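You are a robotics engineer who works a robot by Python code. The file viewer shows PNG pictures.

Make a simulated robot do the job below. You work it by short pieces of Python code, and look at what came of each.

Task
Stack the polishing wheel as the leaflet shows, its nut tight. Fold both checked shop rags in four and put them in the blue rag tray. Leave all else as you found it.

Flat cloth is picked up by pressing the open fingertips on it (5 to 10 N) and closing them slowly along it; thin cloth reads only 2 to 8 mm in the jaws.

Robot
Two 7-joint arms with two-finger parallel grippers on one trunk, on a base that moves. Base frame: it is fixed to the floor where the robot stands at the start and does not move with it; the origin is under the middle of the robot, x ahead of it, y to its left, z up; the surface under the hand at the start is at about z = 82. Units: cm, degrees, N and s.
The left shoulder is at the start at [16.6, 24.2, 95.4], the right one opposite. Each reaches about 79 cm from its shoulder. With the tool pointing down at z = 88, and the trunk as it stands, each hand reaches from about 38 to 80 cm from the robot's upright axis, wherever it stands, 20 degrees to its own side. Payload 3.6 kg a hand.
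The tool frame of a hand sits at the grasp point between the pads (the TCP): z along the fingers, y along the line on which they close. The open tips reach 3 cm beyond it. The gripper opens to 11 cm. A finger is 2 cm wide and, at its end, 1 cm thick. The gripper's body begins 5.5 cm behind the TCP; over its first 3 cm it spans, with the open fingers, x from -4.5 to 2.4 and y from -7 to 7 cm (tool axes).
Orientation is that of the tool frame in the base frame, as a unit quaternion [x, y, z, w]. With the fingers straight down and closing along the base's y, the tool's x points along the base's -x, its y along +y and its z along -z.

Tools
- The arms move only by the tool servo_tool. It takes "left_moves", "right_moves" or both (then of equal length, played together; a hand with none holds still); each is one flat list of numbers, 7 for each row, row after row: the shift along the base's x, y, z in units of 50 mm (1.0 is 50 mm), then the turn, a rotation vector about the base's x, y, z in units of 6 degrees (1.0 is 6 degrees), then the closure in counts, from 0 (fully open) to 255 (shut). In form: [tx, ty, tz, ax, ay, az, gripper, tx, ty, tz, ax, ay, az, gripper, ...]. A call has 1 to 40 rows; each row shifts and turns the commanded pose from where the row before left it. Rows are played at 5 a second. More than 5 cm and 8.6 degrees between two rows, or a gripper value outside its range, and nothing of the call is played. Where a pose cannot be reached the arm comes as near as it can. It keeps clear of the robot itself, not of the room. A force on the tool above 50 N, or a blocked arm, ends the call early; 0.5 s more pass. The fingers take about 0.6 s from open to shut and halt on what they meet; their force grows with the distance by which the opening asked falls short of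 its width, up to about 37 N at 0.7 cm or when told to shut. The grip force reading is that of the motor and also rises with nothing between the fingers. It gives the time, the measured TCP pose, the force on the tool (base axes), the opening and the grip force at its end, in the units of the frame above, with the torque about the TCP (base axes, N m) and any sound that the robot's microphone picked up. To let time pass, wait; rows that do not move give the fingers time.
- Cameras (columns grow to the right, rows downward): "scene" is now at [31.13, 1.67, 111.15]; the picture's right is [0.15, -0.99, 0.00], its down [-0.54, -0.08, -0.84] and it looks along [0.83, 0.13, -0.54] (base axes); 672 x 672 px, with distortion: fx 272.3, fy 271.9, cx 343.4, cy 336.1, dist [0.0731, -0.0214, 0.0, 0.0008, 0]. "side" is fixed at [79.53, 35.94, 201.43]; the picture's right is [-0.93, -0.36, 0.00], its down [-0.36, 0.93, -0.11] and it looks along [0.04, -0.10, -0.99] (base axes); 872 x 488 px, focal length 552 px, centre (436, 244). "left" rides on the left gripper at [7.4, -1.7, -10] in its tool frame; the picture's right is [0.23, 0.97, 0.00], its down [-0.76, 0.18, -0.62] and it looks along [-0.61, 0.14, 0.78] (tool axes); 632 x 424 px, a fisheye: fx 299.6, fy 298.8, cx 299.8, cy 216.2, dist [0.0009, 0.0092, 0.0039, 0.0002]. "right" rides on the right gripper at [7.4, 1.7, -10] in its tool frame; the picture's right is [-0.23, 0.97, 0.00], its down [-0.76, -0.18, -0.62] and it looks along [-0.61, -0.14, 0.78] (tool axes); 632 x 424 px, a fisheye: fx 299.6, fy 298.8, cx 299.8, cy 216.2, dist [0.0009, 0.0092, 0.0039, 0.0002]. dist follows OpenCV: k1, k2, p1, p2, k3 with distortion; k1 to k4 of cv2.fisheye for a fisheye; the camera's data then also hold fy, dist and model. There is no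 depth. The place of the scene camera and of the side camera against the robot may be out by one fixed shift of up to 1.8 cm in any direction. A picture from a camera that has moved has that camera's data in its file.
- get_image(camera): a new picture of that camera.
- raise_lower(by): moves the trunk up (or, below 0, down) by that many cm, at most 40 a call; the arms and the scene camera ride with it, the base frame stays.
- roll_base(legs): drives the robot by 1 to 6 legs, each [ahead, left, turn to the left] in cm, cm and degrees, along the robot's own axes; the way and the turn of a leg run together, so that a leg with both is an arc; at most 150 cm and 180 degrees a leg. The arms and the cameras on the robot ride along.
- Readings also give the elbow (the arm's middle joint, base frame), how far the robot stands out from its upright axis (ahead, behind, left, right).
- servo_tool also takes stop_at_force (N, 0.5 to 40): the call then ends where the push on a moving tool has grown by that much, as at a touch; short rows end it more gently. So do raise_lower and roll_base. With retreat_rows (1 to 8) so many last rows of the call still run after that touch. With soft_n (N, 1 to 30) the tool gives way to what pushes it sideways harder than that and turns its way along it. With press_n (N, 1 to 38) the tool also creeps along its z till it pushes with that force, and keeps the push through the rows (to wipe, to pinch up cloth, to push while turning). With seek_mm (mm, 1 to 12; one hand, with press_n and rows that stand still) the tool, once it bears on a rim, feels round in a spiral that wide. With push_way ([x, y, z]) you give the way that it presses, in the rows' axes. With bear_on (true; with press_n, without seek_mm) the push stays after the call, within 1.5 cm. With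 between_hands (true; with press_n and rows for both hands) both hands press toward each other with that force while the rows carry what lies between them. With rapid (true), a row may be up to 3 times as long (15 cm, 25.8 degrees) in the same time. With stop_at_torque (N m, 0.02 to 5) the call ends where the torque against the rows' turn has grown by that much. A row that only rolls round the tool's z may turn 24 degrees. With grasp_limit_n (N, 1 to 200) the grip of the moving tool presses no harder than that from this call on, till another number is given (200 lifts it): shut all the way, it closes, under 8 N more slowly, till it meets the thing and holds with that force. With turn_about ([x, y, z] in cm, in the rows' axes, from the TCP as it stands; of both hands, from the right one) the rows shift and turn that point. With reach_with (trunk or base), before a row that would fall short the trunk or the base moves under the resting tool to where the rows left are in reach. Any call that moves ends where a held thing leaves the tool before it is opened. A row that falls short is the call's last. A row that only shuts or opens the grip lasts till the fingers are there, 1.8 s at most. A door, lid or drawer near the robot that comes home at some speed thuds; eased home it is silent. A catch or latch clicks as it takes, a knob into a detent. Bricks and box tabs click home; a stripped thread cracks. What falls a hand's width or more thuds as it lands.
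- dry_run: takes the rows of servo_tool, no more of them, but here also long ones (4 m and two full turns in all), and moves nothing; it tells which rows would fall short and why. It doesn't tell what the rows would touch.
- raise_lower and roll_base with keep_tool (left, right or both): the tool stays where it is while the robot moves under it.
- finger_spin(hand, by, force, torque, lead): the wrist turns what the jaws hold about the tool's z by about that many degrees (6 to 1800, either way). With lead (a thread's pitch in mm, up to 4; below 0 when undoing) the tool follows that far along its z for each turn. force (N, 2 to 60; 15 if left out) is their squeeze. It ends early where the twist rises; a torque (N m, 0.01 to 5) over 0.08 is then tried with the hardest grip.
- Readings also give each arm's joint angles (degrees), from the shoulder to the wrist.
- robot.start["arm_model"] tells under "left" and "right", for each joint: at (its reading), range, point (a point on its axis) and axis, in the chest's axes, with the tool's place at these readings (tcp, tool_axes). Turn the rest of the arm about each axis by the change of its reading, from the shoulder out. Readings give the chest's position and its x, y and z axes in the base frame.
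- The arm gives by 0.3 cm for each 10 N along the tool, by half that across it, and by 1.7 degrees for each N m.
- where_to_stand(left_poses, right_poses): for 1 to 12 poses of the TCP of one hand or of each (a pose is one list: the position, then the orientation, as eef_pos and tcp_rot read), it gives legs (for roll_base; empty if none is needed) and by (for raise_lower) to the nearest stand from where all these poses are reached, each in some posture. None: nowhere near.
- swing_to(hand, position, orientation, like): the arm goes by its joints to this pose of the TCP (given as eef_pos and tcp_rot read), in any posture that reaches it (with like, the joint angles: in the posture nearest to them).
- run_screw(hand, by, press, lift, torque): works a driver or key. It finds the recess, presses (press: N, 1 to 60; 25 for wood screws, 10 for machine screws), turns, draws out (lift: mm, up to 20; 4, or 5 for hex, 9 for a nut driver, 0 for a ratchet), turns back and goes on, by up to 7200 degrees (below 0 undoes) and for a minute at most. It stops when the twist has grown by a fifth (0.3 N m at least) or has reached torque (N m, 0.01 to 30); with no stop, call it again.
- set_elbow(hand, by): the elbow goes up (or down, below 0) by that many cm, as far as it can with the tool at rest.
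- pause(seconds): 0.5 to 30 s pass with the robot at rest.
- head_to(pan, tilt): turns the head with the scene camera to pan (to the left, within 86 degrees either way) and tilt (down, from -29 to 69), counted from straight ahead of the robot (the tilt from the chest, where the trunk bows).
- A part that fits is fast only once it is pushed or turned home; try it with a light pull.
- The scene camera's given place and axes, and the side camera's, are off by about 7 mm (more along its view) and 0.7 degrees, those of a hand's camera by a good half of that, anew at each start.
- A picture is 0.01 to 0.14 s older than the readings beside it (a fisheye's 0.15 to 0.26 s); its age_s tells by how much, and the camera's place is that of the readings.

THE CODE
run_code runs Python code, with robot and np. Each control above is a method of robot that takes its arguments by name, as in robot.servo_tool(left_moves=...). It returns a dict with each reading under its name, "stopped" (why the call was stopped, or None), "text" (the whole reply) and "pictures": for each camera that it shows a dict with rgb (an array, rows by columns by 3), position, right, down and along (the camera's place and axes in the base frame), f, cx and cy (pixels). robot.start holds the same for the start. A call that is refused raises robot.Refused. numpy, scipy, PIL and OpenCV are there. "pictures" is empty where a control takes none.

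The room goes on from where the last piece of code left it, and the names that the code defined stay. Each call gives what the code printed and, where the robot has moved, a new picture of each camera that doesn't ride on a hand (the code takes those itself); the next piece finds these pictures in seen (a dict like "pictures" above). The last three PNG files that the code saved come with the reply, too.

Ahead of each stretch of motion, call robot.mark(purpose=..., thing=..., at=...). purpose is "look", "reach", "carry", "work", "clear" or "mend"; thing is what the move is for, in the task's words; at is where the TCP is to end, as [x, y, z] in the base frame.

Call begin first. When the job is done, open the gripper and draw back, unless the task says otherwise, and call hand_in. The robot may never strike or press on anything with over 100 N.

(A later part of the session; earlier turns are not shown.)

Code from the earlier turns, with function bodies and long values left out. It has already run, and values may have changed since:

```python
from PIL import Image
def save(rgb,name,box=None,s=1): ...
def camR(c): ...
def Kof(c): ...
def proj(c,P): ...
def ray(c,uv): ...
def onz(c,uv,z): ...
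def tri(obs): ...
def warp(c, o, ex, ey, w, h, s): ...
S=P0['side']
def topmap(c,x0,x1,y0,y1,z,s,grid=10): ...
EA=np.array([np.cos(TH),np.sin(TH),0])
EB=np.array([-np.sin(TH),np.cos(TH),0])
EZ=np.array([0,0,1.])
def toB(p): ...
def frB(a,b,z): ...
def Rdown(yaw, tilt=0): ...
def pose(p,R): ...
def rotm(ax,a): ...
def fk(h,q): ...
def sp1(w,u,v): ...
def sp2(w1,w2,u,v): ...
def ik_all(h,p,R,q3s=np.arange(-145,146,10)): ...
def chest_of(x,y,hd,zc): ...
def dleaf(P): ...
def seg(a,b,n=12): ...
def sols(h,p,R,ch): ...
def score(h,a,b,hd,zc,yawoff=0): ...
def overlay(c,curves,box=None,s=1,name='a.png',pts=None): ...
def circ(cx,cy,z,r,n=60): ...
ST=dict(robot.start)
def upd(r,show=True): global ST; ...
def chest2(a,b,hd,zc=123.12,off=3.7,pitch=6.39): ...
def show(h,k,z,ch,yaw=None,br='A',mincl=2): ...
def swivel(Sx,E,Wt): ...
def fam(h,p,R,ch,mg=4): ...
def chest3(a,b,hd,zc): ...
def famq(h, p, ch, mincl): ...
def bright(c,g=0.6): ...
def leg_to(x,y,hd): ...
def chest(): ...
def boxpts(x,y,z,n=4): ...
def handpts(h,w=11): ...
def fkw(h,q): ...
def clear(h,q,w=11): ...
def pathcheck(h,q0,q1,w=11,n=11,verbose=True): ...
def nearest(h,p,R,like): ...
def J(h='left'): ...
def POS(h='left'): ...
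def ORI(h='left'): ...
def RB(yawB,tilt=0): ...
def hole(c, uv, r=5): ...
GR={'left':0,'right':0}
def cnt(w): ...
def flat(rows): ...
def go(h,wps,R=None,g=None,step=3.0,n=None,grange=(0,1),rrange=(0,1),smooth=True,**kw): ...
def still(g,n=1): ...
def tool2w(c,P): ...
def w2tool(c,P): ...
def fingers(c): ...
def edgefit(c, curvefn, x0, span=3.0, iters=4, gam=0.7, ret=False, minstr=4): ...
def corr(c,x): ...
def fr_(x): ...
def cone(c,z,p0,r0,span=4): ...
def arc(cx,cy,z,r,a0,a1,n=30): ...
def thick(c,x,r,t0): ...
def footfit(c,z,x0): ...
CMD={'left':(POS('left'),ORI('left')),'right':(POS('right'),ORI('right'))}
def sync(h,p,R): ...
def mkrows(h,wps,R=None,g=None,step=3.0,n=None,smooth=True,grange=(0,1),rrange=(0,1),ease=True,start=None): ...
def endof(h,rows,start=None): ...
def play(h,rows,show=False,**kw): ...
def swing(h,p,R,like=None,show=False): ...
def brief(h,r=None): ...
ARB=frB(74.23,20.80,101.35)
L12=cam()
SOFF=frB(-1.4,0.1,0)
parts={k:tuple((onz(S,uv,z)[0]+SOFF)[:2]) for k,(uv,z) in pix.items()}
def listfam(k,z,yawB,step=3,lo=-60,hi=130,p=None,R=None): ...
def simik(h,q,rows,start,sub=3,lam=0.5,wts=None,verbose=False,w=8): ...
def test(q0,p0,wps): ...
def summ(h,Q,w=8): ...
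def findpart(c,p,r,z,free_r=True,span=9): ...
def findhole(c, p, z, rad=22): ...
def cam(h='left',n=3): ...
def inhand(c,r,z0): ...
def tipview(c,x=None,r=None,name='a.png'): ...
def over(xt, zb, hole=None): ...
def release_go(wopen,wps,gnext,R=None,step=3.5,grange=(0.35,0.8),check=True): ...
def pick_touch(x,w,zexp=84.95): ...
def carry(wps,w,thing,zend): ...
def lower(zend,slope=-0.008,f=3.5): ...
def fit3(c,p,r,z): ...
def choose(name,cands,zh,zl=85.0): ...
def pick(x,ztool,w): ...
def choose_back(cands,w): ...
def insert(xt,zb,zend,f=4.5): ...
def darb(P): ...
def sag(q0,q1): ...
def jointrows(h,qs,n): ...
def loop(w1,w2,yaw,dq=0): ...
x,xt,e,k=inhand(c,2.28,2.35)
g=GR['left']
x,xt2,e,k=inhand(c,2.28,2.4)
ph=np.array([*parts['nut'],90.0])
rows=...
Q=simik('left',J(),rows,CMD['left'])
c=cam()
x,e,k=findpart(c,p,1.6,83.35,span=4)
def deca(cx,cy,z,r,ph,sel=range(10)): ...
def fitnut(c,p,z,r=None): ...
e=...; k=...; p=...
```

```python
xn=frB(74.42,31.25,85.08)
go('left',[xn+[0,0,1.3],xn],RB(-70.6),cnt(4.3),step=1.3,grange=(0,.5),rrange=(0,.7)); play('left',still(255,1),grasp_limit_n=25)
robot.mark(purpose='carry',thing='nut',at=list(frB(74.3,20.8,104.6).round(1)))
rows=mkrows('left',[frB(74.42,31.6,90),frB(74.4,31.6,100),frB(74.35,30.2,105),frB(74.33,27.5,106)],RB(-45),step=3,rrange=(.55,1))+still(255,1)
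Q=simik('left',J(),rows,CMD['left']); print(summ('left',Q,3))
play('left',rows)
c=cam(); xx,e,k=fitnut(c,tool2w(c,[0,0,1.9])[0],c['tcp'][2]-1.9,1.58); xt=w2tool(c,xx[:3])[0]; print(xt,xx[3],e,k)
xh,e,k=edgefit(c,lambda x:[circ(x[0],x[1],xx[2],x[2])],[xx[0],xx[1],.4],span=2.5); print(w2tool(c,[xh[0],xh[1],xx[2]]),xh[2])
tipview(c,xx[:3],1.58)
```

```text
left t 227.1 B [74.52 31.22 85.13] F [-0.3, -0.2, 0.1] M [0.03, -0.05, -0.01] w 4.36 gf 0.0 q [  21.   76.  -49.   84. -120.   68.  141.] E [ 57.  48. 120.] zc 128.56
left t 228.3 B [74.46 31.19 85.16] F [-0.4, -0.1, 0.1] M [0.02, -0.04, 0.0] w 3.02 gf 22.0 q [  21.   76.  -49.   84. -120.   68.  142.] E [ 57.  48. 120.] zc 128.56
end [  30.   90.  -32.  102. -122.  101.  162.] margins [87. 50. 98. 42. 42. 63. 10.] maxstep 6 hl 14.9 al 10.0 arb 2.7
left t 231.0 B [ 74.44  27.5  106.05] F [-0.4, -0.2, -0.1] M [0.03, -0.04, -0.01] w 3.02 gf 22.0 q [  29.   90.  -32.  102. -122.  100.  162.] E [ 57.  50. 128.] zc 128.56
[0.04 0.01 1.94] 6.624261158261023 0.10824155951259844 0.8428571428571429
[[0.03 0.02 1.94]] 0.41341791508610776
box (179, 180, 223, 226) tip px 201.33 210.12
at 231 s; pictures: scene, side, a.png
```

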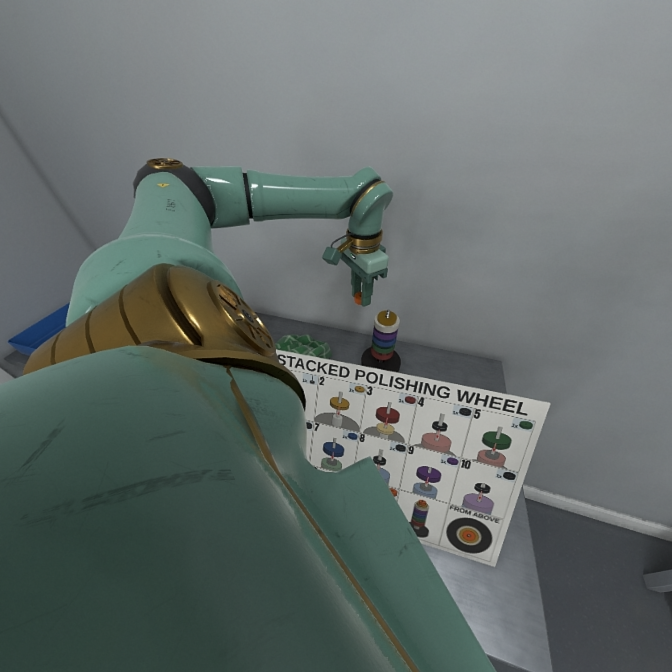

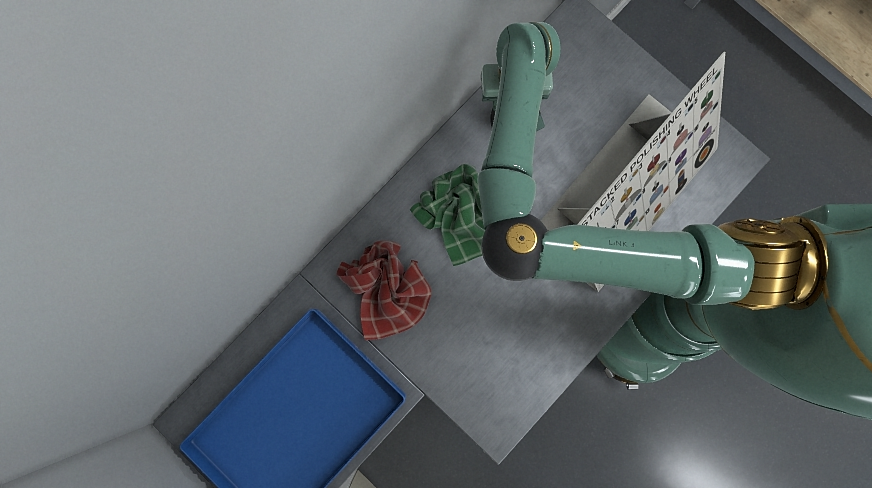

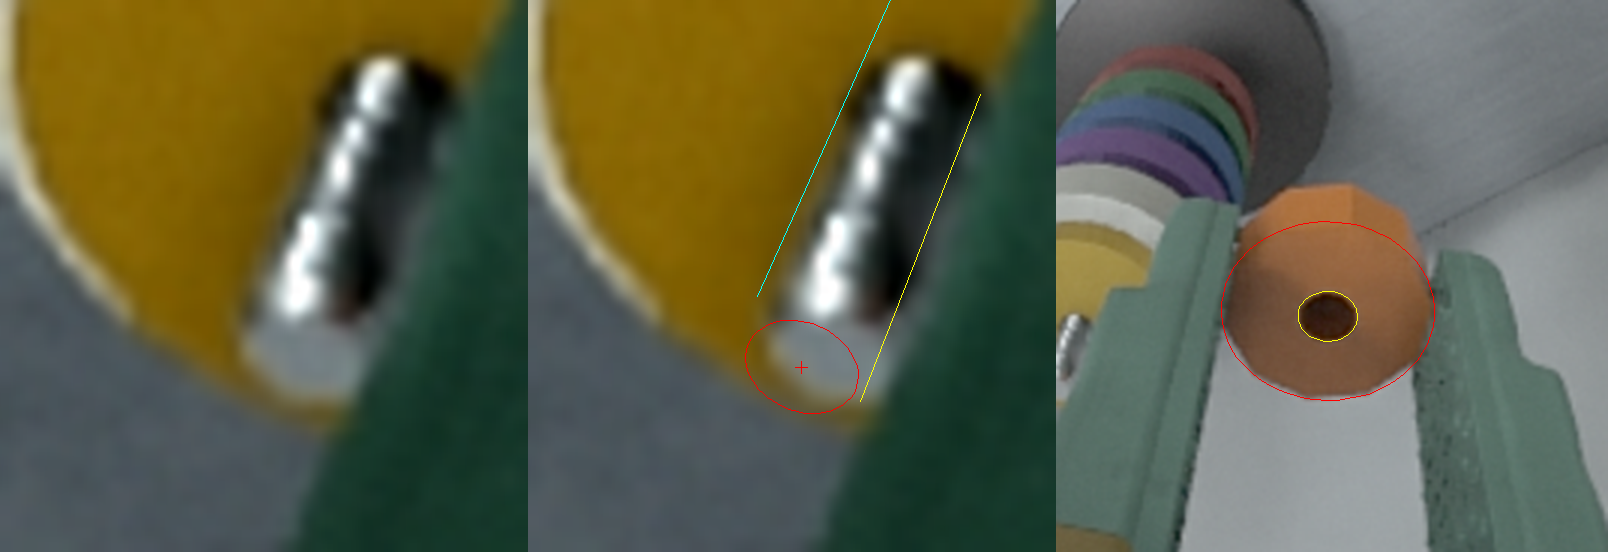

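```python
print(toB(onz(c,(203.5,209.5),101.38)[0])-toB(c['tcp'])+toB(CMD['left'][0]))
HN=frB(74.34,20.84,0); p=HN-RB(-45).apply([xt[0],xt[1],0]); p[2]=105.05
go('left',[p+2.5*EB+0.6*EZ,p],RB(-45),step=2.2)
g=255; r=play('left',[[0,0,-0.03,0,0,0,g]]*16,stop_at_force=3.5)
c=cam(); save(bright(c,.8)['rgb'],'b.png',(200,90,400,270),3.5)
```

```text
[ 74.31  20.91 101.33]
left t 232.2 B [ 74.48  20.81 105.08] F [-0.3, -0.1, -0.2] M [0.02, -0.03, 0.0] w 3.02 gf 21.5 q [  41.   74.  -34.   99. -142.  118.  159.] E [ 59.  45. 122.] zc 128.56
left t 233.5 B [ 74.53  20.76 104.85] F [-0.6, 0.1, 1.8] M [0.03, -0.05, 0.0] w 3.02 gf 21.9 q [  41.   74.  -34.   99. -142.  118.  159.] E [ 59.  45. 122.] zc 128.56
   >> stopped in row 4 (left hand): the force on the tool changed by as much as was asked; the commanded pose now lies on the row's line, as far along as the tool got ["stopped in row 4 (left hand): the force on the tool changed by as much as was asked; the commanded pose now lies on the row's line, as far along as the tool got"]
at 233 s; pictures: scene, side, b.png
```

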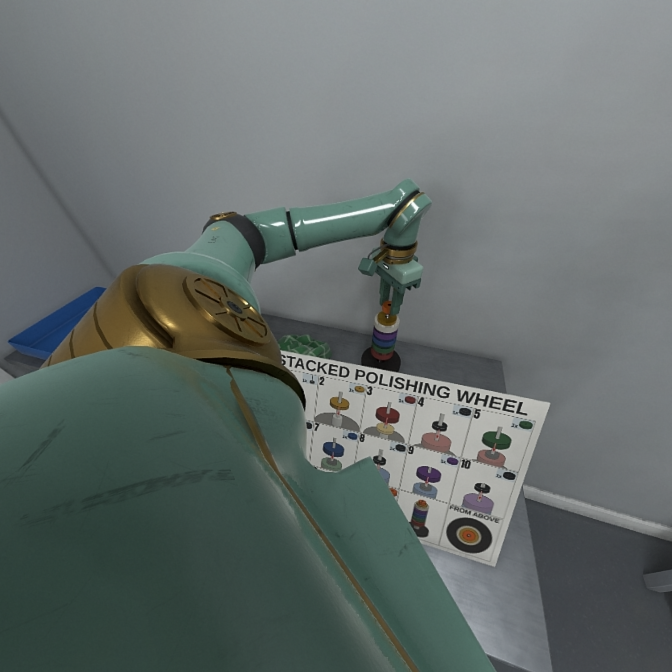

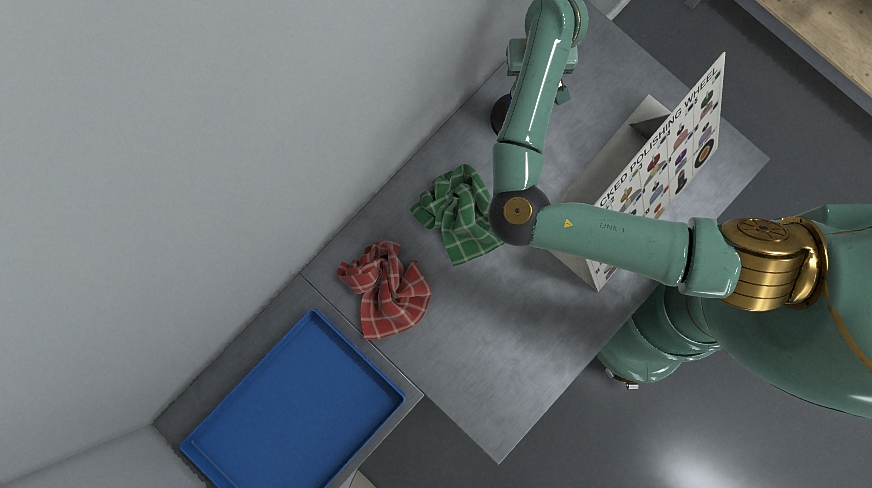

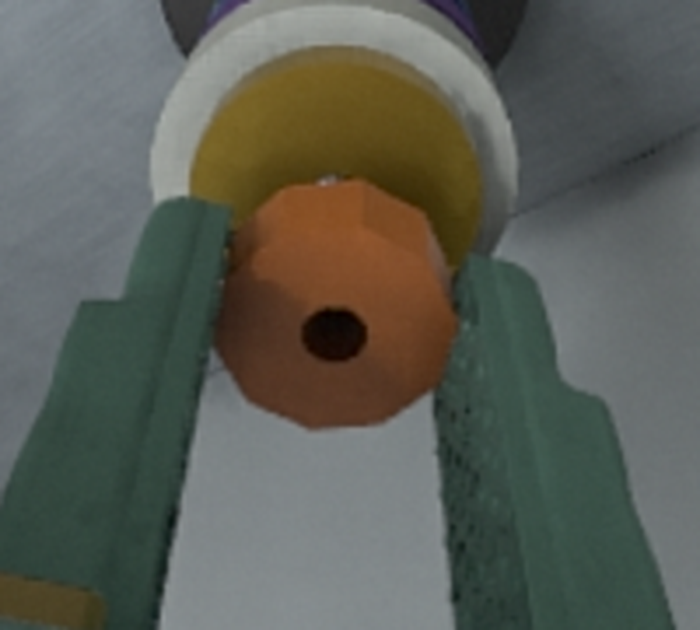

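```python
def axis_off(c):
    a=np.degrees(np.arctan2(c['position'][1]-ARB[1],c['position'][0]-ARB[0])); out=[]
    for z,r in ((99.39,2.28),(98.56,2.95)):
        x,e,k=edgefit(c,lambda x:[arc(x[0],x[1],z,r,a-85,a+85,60)],frB(74.32,20.8,0)[:2],span=5,iters=5); out.append((toB([*x,0])[:2],round(e,2)))
    return out
print(axis_off(c)); xx,e,k=fitnut(c,tool2w(c,[0,0,1.9])[0],c['tcp'][2]-1.9,1.58); print('nut',toB(xx[:3]),w2tool(c,xx[:3]),'tcp',toB(c['tcp']),'cmd',toB(CMD['left'][0]))
```

```text
[(array([74.18, 21.06]), np.float64(0.36)), (array([74.34, 20.82]), np.float64(0.19))]
nut [ 74.51  20.78 102.91] [[0.03 0.01 1.94]] tcp [ 74.53  20.76 104.85] cmd [ 74.53  20.76 104.85]
at 233 s; pictures: none, as the robot has not moved
```

```python
rows=[[0,0,0.02,0,0,0,255],list((-0.18*EA+0.04*EB)/5)+[0,0,0,255]]+[[0,0,-0.025,0,0,0,255]]*16
r=play('left',rows,stop_at_force=4)
c=cam(); print(axis_off(c)); xx,e,k=fitnut(c,tool2w(c,[0,0,1.9])[0],c['tcp'][2]-1.9,1.58); print('nut',toB(xx[:3]),w2tool(c,xx[:3]))
save(bright(c,.8)['rgb'],'b.png',(200,90,400,270),3)
```

```text
left t 237.5 B [ 74.3   20.79 103.4 ] F [-1.4, -2.3, 1.5] M [-0.02, -0.12, -0.03] w 3.02 gf 21.8 q [  38.   74.  -34.   99. -141.  115.  161.] E [ 59.  46. 121.] zc 128.56
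   >> stopped in row 18 (left hand): the force on the tool changed by as much as was asked; the commanded pose now lies on the row's line, as far along as the tool got ["stopped in row 18 (left hand): the force on the tool changed by as much as was asked; the commanded pose now lies on the row's line, as far along as the tool got"]
[(array([74.34, 20.83]), np.float64(0.11)), (array([74.31, 20.82]), np.float64(0.14))]
nut [ 74.32  20.81 101.43] [[0.   0.02 1.97]]
at 238 s; pictures: scene, side, b.png
```

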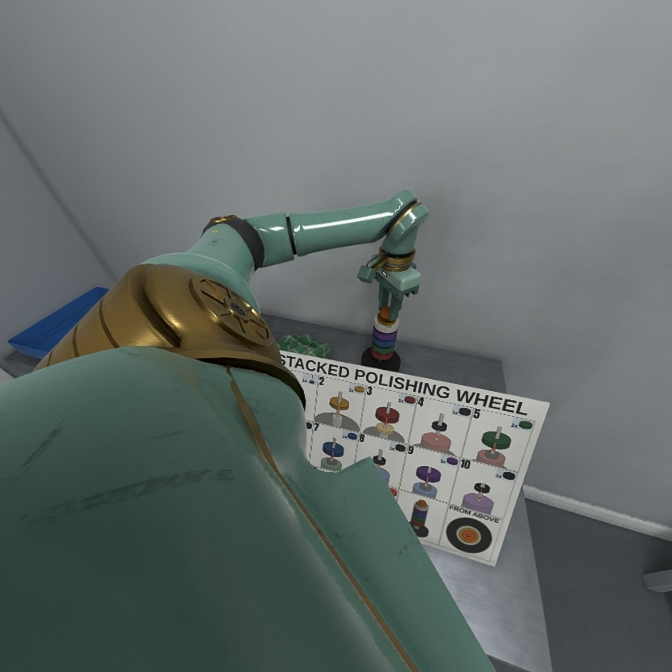

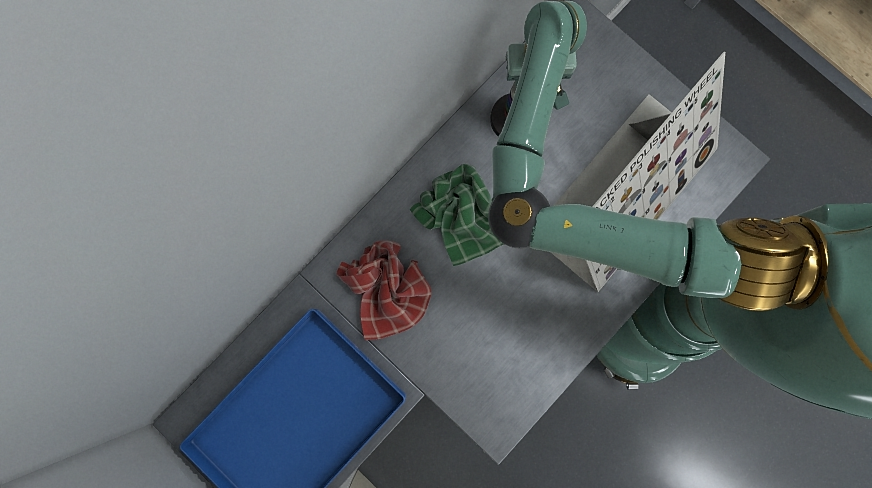

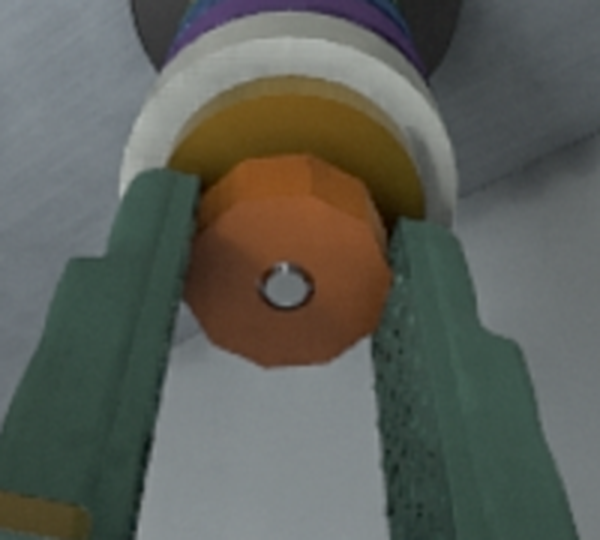

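```python
robot.mark(purpose='work',thing='nut',at=list(frB(74.3,20.8,102.7).round(1)))
def nutstate(c):
    xx,e,k=fitnut(c,tool2w(c,[0,0,1.9])[0],c['tcp'][2]-2.0,1.58)
    a=np.degrees(np.arctan2(c['position'][1]-ARB[1],c['position'][0]-ARB[0]))
    w,e2,k2=edgefit(c,lambda x:[arc(x[0],x[1],x[2],2.95,a-100,a+100,60)],frB(74.32,20.8,98.56),span=4,iters=5)
    print('nut',toB(xx[:3]),'phase %.1f'%(xx[3]%36),'tool',w2tool(c,xx[:3])[0],'e %.2f'%e,'white',toB(w),'e %.2f'%e2,'nut top over white %.2f'%(xx[2]-w[2]))
nutstate(c)
rows=[list(-0.04*EB/5)+[0,0,-2.5,255]]+[[0,0,0,0,0,-2.5,255]]*5+still(255,1)
r=play('left',rows,press_n=4,stop_at_torque=0.15,show=False)
c=cam(); nutstate(c); save(bright(c,.8)['rgb'],'b.png',(200,90,400,270),3)
```

```text
nut [ 74.32  20.81 101.43] phase 6.2 tool [0.   0.02 1.97] e 0.12 white [74.28 20.83 98.68] e 0.10 nut top over white 2.75
left t 239.2 B [ 74.33  20.81 103.36] F [1.0, -0.2, 4.1] M [0.04, -0.16, 0.04] w 3.02 gf 21.5 q [  48.   76.  -46.   98. -135.  109.   74.] E [ 59.  46. 123.] zc 128.56
nut [ 74.29  20.79 101.39] phase 24.7 tool [-0.04 -0.01  1.97] e 0.11 white [74.24 20.78 98.58] e 0.13 nut top over white 2.81
at 239 s; pictures: scene, side, b.png
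```

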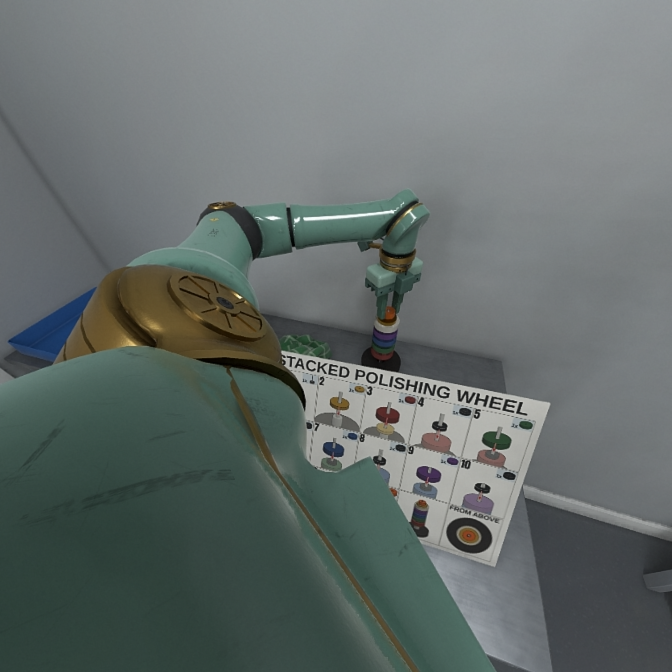

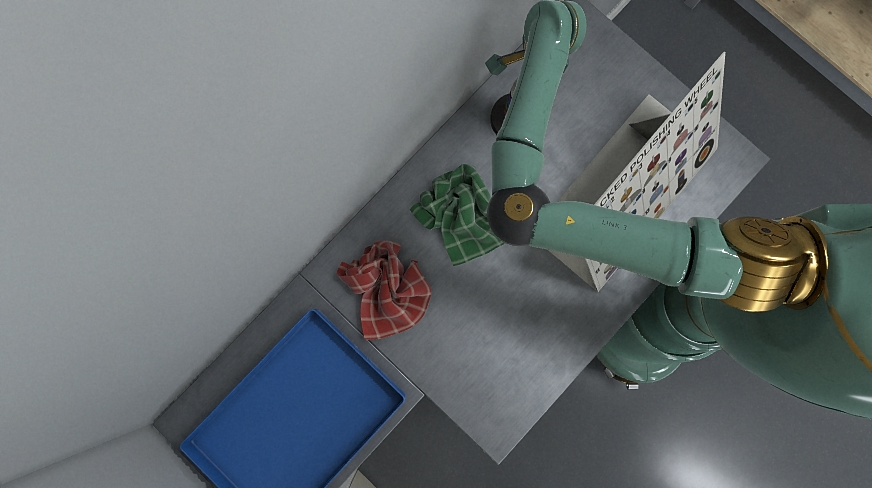

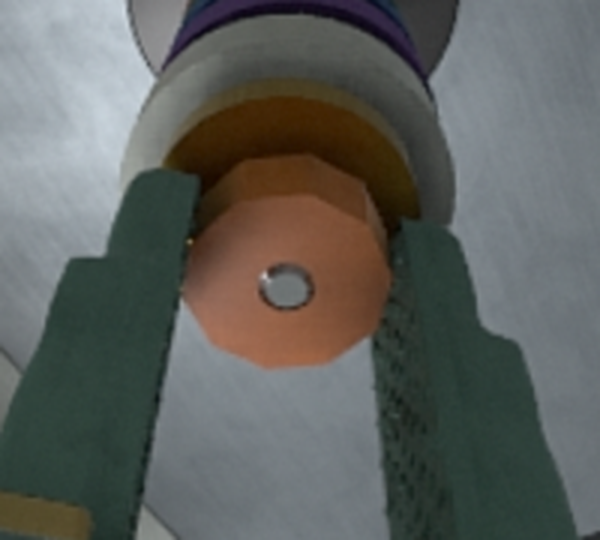

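```python
def yawB(h='left'):
    x=ORI(h).apply([-1,0,0]); return np.degrees(np.arctan2(x[1],x[0]))+21.9
g=cnt(4.0)
r=play('left',still(g,1)+[[0,0,0,0,0,3.75,g]]*4); print(yawB())
r=upd(robot.finger_spin(hand='left',by=360,force=15,lead=1.25),False); CMD['left']=(POS(),ORI()); brief('left',r); print(yawB())
c=cam(); nutstate(c); save(bright(c,.8)['rgb'],'b.png',(200,90,400,270),3)
```

```text
left t 241.3 B [ 74.28  20.7  103.24] F [-0.5, -0.2, 0.3] M [0.03, -0.06, 0.0] w 4.03 gf 0.0 q [  39.   73.  -34.   99. -141.  115.  161.] E [ 59.  45. 121.] zc 128.56
-44.84435211451851
left t 253.5 B [ 74.4   20.77 103.25] F [-0.5, -0.1, 0.4] M [0.02, -0.06, 0.0] w 4.75 gf 0.1 q [  54.   77.  -54.   98. -132.  106.  -14.] E [ 60.  46. 124.] zc 128.56
   >> None ['fingers rolled: 360.0', 'strokes: 3']
134.74219456105243
nut [ 74.3   20.77 101.38] phase 26.9 tool [-0.07  0.06  1.87] e 0.09 white [74.17 20.83 98.54] e 0.15 nut top over white 2.84
at 254 s; pictures: scene, side, b.png
```

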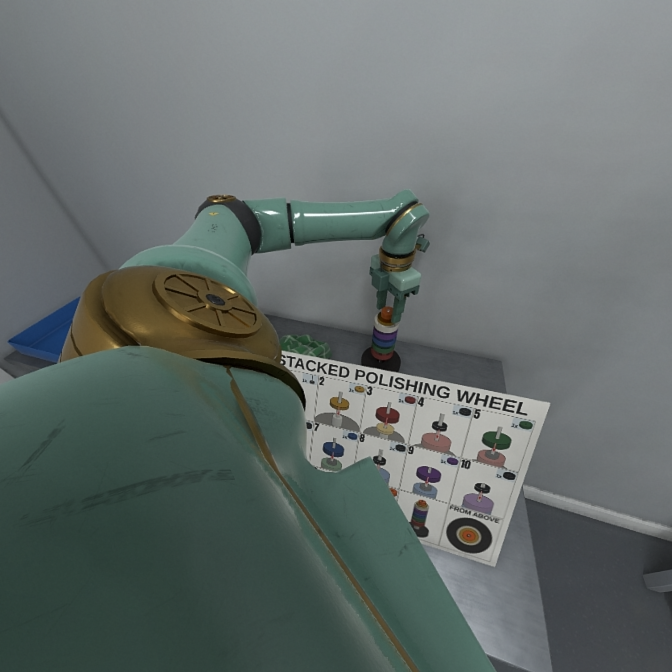

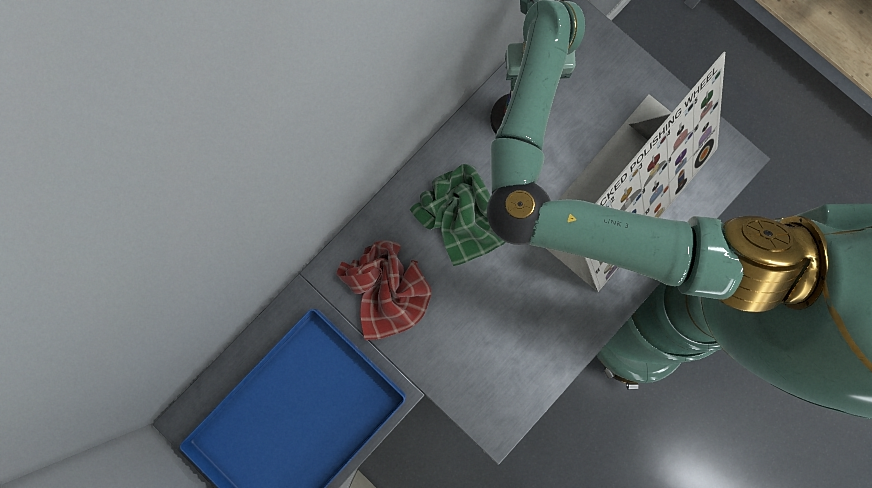

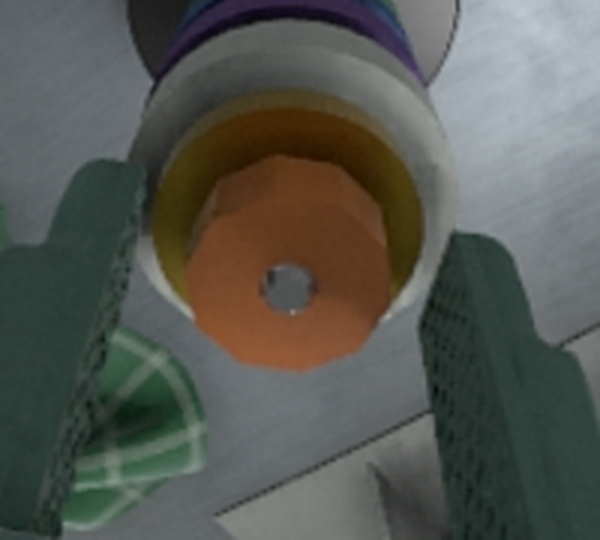

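```python
Ln3=c
xx,e,k=fitnut(c,tool2w(c,[0,0,1.9])[0],c['tcp'][2]-2.0,1.58)
bx=(275,165,320,210)
cc=dict(c); g=np.asarray(c['rgb'],float); cc['rgb']=np.clip(g*2,0,255)
u=overlay(cc,[],bx,14,None); v=overlay(cc,[circ(xx[0],xx[1],xx[2],.41),circ(xx[0],xx[1],xx[2]+.1,.3)],bx,14,None)
Image.fromarray(np.hstack([np.asarray(u),np.asarray(v)])).save('a.png')
save(seen['scene']['rgb'],'b.png',(355,290,420,380),9)
```

```text
at 254 s; pictures: a.png, b.png
```

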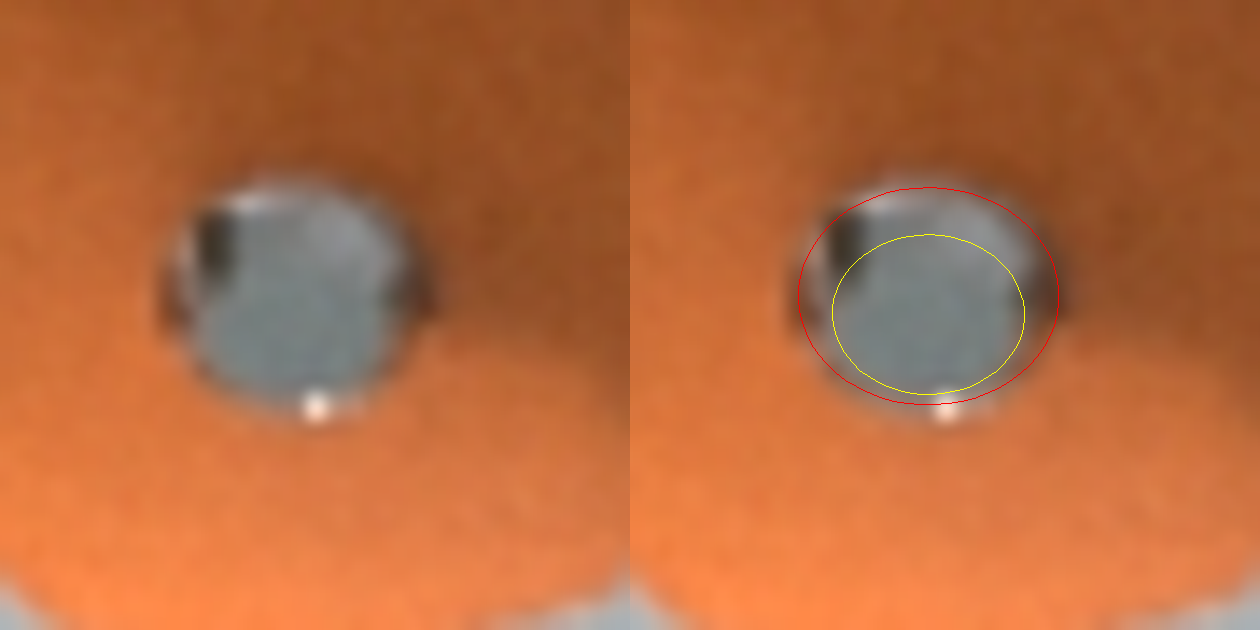

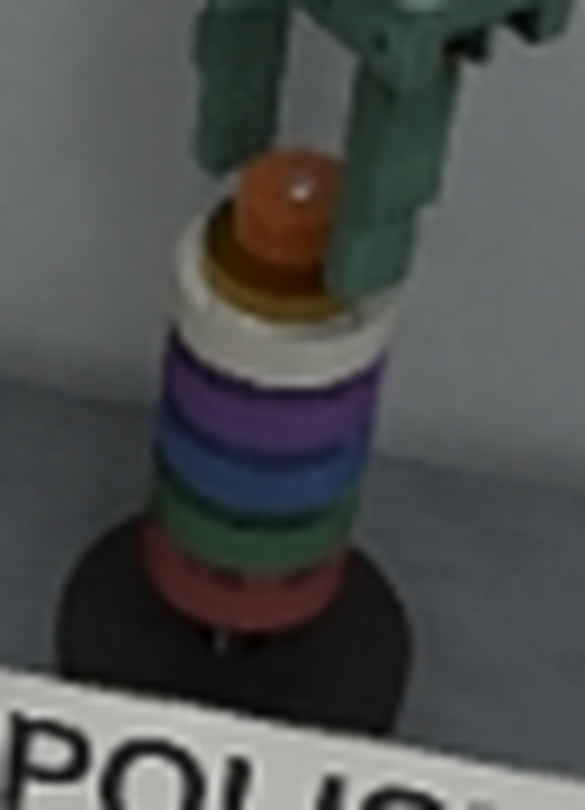

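```python
for uv in [(485,61),(493,75),(505,68),(497,53)]:
    for z in (112,115): 
        p=toB(onz(S,uv,z)[0]+SOFF); print(uv,z,p,'r %.1f'%np.hypot(p[0]-74.3,p[1]-20.8),end=' | ')
    print()
print(toB(Ln3['position']), toB(L12['position']))
print(toB(onz(L12,(425,0),81.85)[0]),toB(onz(L12,(315,283),81.85)[0]))
save(bright(L12,1)['rgb'],'a.png',(330,60,430,200),6)
```

```text
(485, 61) 112 [ 80.93  27.39 112.  ] r 9.3 | (485, 61) 115 [ 80.2   28.58 115.  ] r 9.8 | 
(493, 75) 112 [ 78.28  28.29 112.  ] r 8.5 | (493, 75) 115 [ 77.64  29.46 115.  ] r 9.3 | 
(505, 68) 112 [ 77.63  26.   112.  ] r 6.2 | (505, 68) 115 [ 77.    27.24 115.  ] r 7.0 | 
(497, 53) 112 [ 80.4   24.95 112.  ] r 7.4 | (497, 53) 115 [ 79.68  26.23 115.  ] r 7.6 | 
[ 80.36  16.84 112.43] [ 72.73  33.08 114.89]
[84.96 38.66 81.85] [85.19 -7.16 81.85]
at 254 s; pictures: a.png
```

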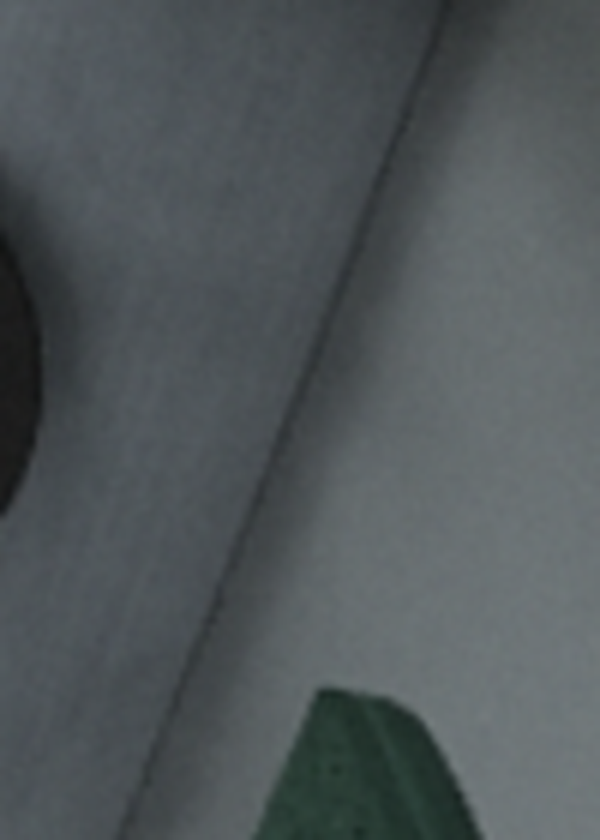

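```python
r=upd(robot.finger_spin(hand='left',by=1800,force=15,lead=1.25),False); CMD['left']=(POS(),ORI()); brief('left',r); print(yawB())
c=cam(); nutstate(c); save(bright(c,.7)['rgb'],'b.png',(200,90,400,270),3.5)
```

```text
left t 307.0 B [ 74.28  20.7  102.94] F [-0.7, 0.2, 0.3] M [-0.01, -0.08, 0.0] w 4.72 gf 0.1 q [  44.   75.  -41.   98. -137.  111.   62.] E [ 59.  46. 122.] zc 128.56
   >> it turns too hard, or the strokes slip, at about 0.43 N m ['fingers rolled: 1000.0', 'strokes: 10', 'stopped: it turns too hard, or the strokes slip, at about 0.43 N m']
-146.84970090189915
nut [ 74.22  20.77 101.02] phase 32.0 tool [ 0.   -0.09  1.92] e 0.13 white [74.18 20.75 97.18] e 0.12 nut top over white 3.84
at 307 s; pictures: scene, side, b.png
```

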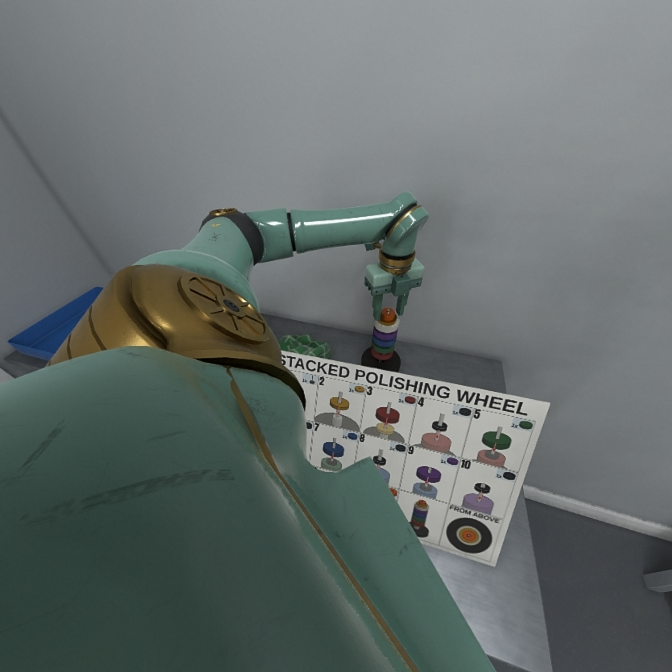

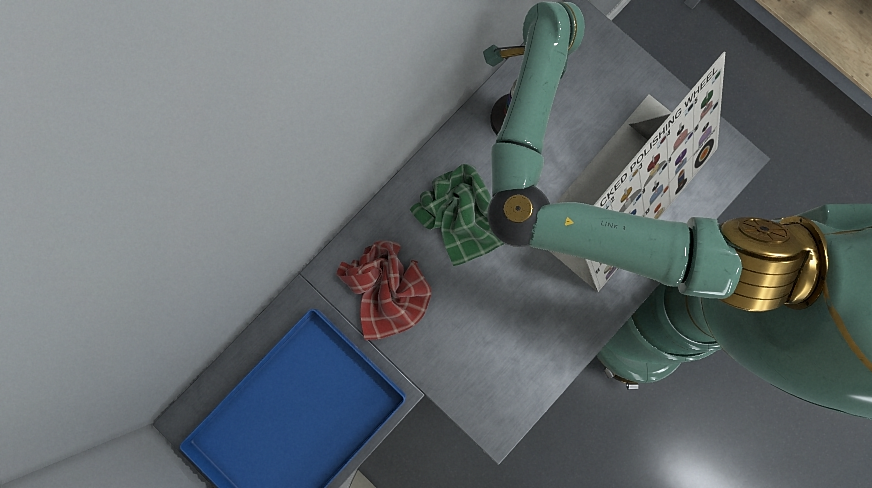

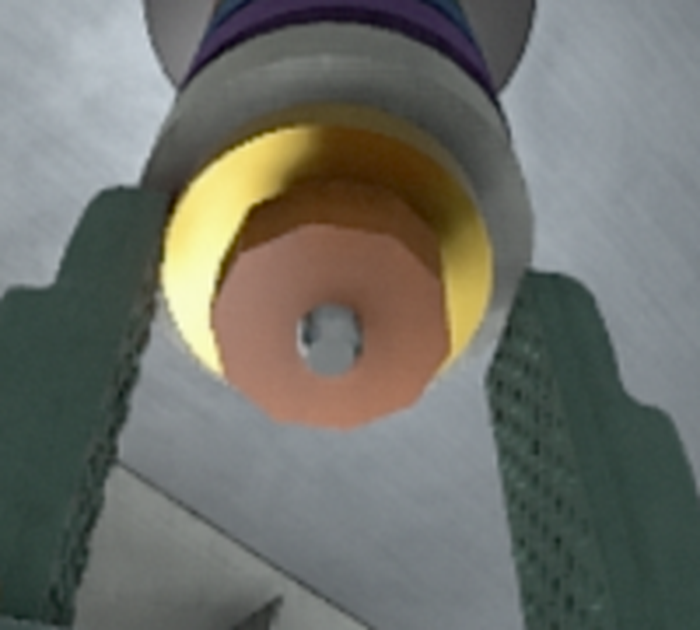

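```python
Ln4=c
xx,e,k=fitnut(c,tool2w(c,[0,0,1.9])[0],c['tcp'][2]-2.0,1.58)
a=np.degrees(np.arctan2(c['position'][1]-xx[1],c['position'][0]-xx[0])); sel=[i for i in range(10) if np.cos(np.radians(xx[3]+36*i+18-a))>.55]
t,e2,k2=edgefit(c,lambda t:deca(xx[0],xx[1],xx[2]-t[0],1.58,xx[3],sel),[1.35],span=3); print('nut top',xx[2],'thick',t,e2)
f,e3,k3=edgefit(c,lambda x:[arc(x[0],x[1],x[2],2.28,a-125,a+125,80)],[xx[0],xx[1],99.5],span=3,iters=5); print('flange',toB(f),e3,'nut',toB(xx[:3]),'gap',xx[2]-t[0]-f[2])
for z in (99.3,99.5,99.7):
    ff,e3,k3=edgefit(c,lambda x:[arc(x[0],x[1],z,x[2],a-125,a+125,80)],[xx[0],xx[1],2.28],span=3,iters=5); print(z,toB([ff[0],ff[1],0]),ff[2])
cc=bright(c,.6); bx=(235,110,355,220)
u=overlay(cc,[],bx,6.5,None); v=overlay(cc,[circ(*f,2.28)]+deca(xx[0],xx[1],xx[2]-t[0],1.58,xx[3],sel)+deca(xx[0],xx[1],f[2],1.58,xx[3],sel),bx,6.5,None)
Image.fromarray(np.hstack([np.asarray(u),np.asarray(v)])).save('a.png')
save(bright(seen['scene'],.7)['rgb'],'b.png',(365,295,410,345),14)
```

```text
nut top 101.01743683828529 thick [1.31] 0.0913584849227409
flange [74.14 20.79 99.59] 0.11707479136168493 nut [ 74.22  20.77 101.02] gap 0.1146156267299574
99.3 [74.02 20.67  0.  ] 2.333527134050103
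99.5 [74.1  20.75  0.  ] 2.297049760230811
99.7 [74.19 20.83  0.  ] 2.260572486528124
at 307 s; pictures: a.png, b.png
```

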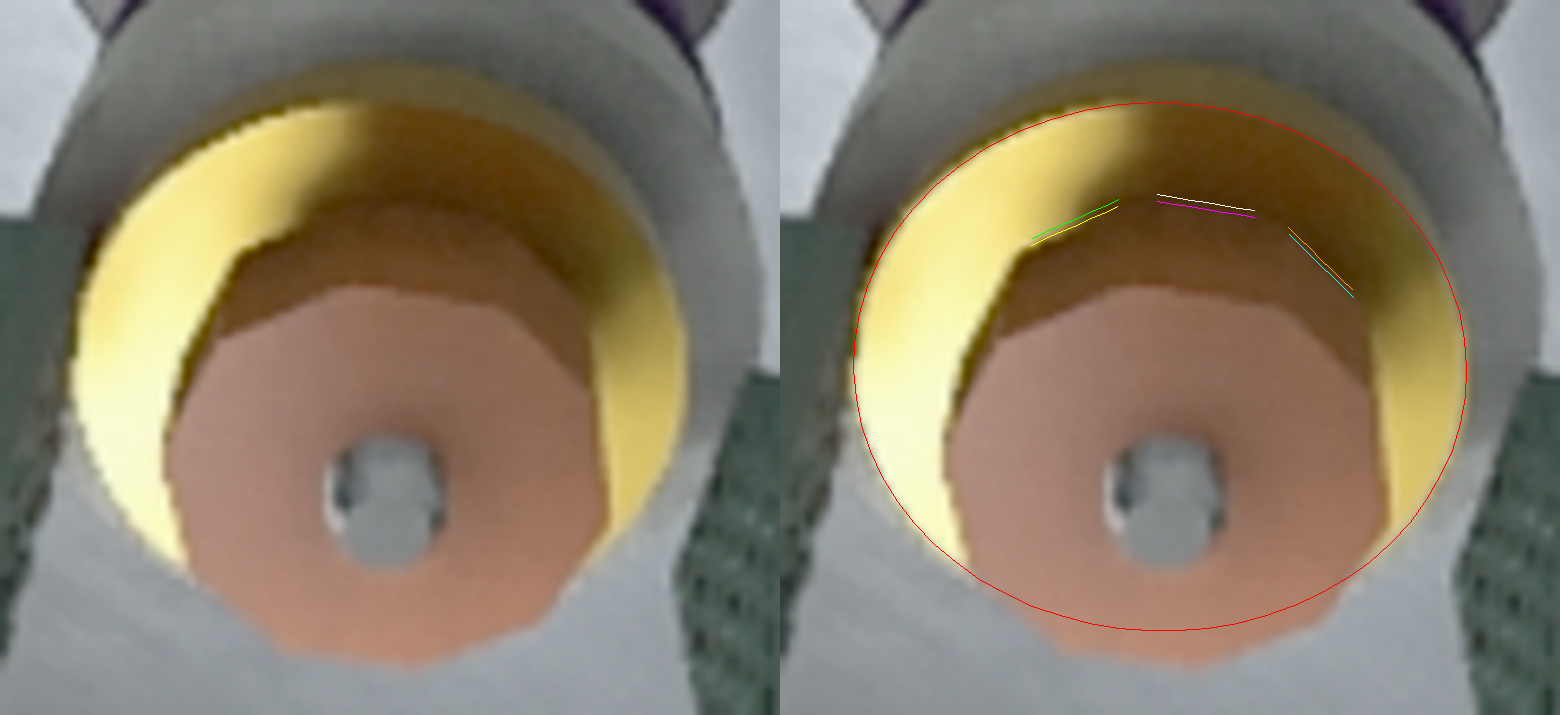

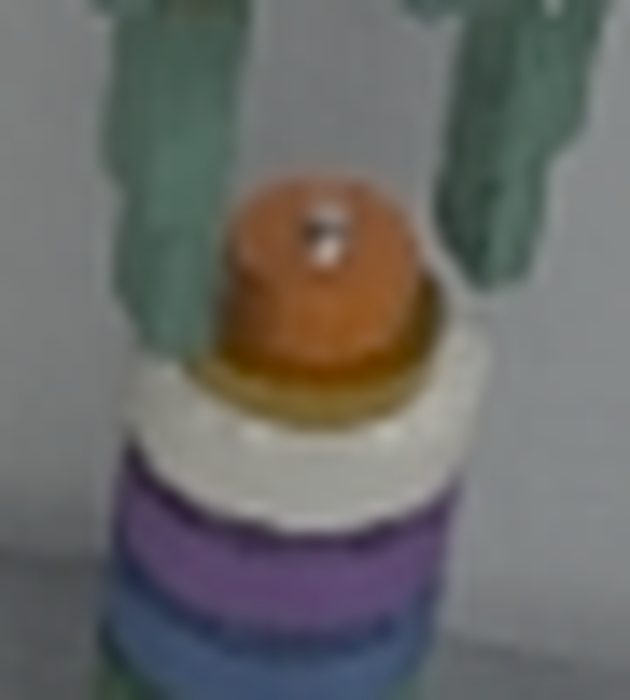

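```python
GR['left']=cnt(4.7)
rows=mkrows('left',[CMD['left'][0]-0.04*EA+0.06*EB+0.05*EZ],RB(-126),cnt(4.0),n=3)
play('left',rows); play('left',still(255,1),grasp_limit_n=200)
r=play('left',still(255,3),press_n=15); print(yawB())
for i in range(4):
    r=play('left',[[0,0,0,0,0,-0.4,255]]*5+still(255,2),press_n=15,stop_at_torque=0.8 if i==0 else max(0.1,0.85-abs(ST['left_moment'][2]))); print(yawB())
    if r['stopped'] or abs(ST['left_moment'][2])>0.75: break
c=cam(); nutstate(c); save(bright(c,.7)['rgb'],'b.png',(200,90,400,270),3.5)
```

```text
left t 308.2 B [ 74.31  20.83 103.01] F [-0.6, 0.0, 0.5] M [0.01, -0.07, -0.01] w 3.89 gf 0.0 q [  41.   75.  -38.   99. -138.  112.   82.] E [ 59.  46. 122.] zc 128.56
left t 308.8 B [ 74.33  20.81 103.01] F [1.9, -1.3, 1.7] M [0.07, -0.03, 0.01] w 3.06 gf 36.9 q [  41.   75.  -38.   99. -138.  112.   82.] E [ 59.  46. 122.] zc 128.56
left t 309.6 B [ 74.33  20.82 103.  ] F [2.5, -2.4, 14.5] M [0.16, -0.02, 0.01] w 3.06 gf 37.1 q [  41.   75.  -38.   99. -138.  111.   82.] E [ 59.  46. 122.] zc 128.57
-125.94155275023675
left t 311.8 B [ 74.3   20.78 102.81] F [2.0, -2.1, 13.7] M [0.08, -0.1, 0.16] w 3.06 gf 37.8 q [  42.   75.  -40.   99. -138.  110.   71.] E [ 59.  46. 122.] zc 128.56
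-137.367537220252
left t 313.3 B [ 74.28  20.81 102.66] F [0.1, -1.9, 13.6] M [0.11, 0.05, 0.17] w 2.99 gf 37.2 q [  43.   75.  -41.   98. -136.  109.   60.] E [ 59.  46. 122.] zc 128.55
-149.03937043334764
left t 314.9 B [ 74.28  20.82 102.65] F [0.2, -2.6, 16.6] M [0.13, 0.01, 0.17] w 2.99 gf 36.9 q [  44.   76.  -43.   98. -136.  108.   48.] E [ 59.  46. 122.] zc 128.56
198.57755725734472
left t 316.6 B [ 74.27  20.83 102.65] F [-0.6, -2.1, 13.4] M [0.13, 0.03, 0.24] w 2.99 gf 37.0 q [  46.   76.  -45.   98. -135.  108.   36.] E [ 59.  46. 123.] zc 128.55
186.72527298163715
nut [ 74.32  20.81 101.02] phase 6.4 tool [0.05 0.01 1.63] e 0.12 white [74.24 20.8  98.64] e 0.16 nut top over white 2.39
at 317 s; pictures: scene, side, b.png
```

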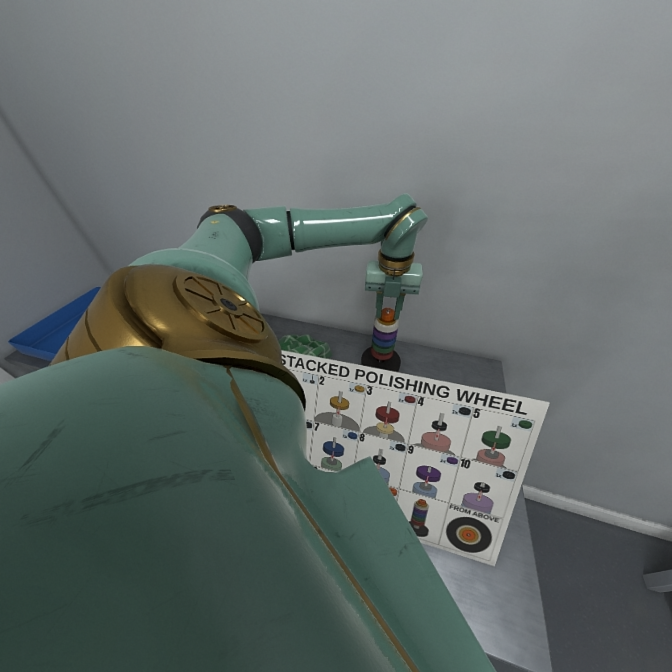

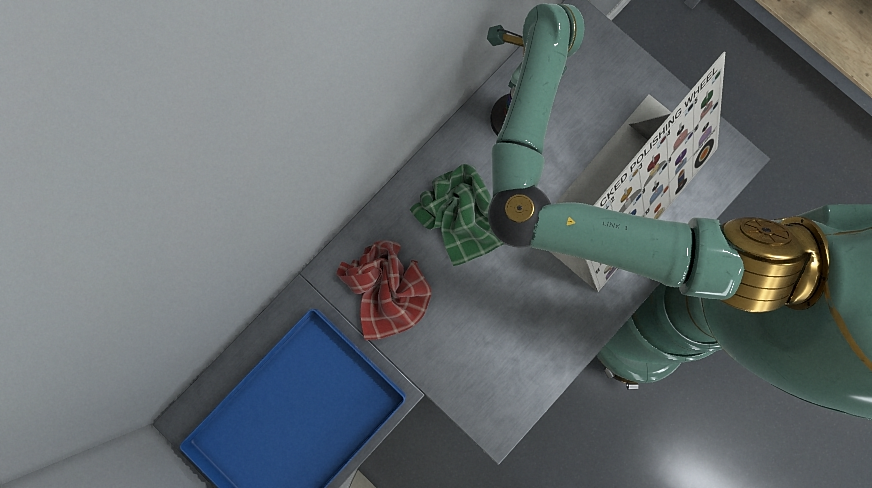

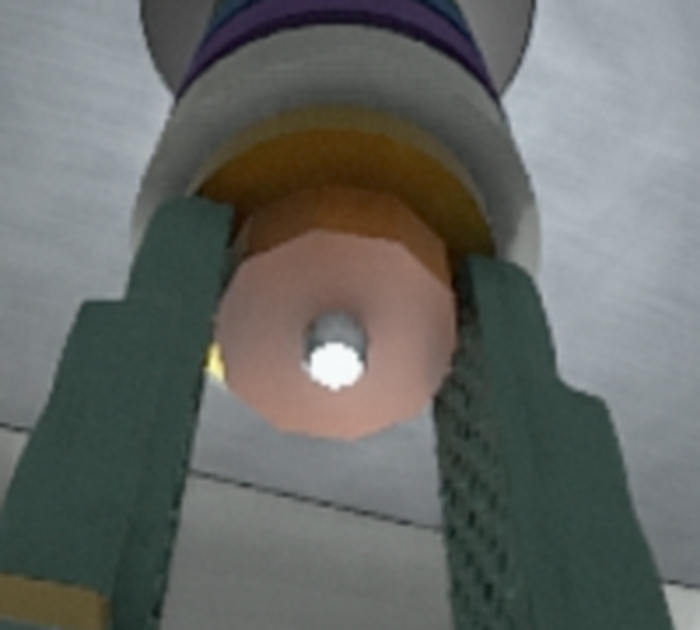

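```python
g=cnt(4.0)
rows=[[0,0,0.02,0,0,0,g]]; GR['left']=g
rows+=mkrows('left',[frB(74.29,20.80,103.0)],RB(-110),g,n=4,start=endof('left',rows))+still(g,1)
rows=[r_[:3]+[0,0,r_[5]]+[r_[6]] for r_ in rows]
play('left',rows); c=cam(); nutstate(c); print(yawB())
r=upd(robot.finger_spin(hand='left',by=120,force=37,torque=0.7,lead=1.25),False); CMD['left']=(POS(),ORI()); brief('left',r); print(yawB())
upd(robot.pause(seconds=0.5),False)
c=cam(); nutstate(c); save(bright(c,.7)['rgb'],'b.png',(200,90,400,270),3.5)
```

```text
left t 318.5 B [ 74.24  20.91 102.62] F [0.4, 2.0, 7.8] M [0.14, 0.06, -0.05] w 4.0 gf 0.8 q [  40.   74.  -37.   98. -140.  112.   97.] E [ 59.  46. 121.] zc 128.55
nut [ 74.28  20.89 100.55] phase 4.0 tool [-0.01  0.04  2.07] e 0.23 white [74.27 20.76 98.67] e 0.15 nut top over white 1.88
-110.81502586648469
left t 324.1 B [ 74.36  20.74 102.55] F [-0.5, 0.2, 0.4] M [-0.02, -0.07, 0.0] w 4.64 gf 0.2 q [  52.   77.  -53.   99. -133.  105.  -19.] E [ 60.  46. 124.] zc 128.59
   >> None ['fingers rolled: 120.0', 'strokes: 2']
129.30554194502588
nut [ 74.32  20.61 100.77] phase 33.1 tool [0.06 0.11 1.79] e 0.15 white [74.16 20.79 98.59] e 0.13 nut top over white 2.18
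at 325 s; pictures: scene, side, b.png
```

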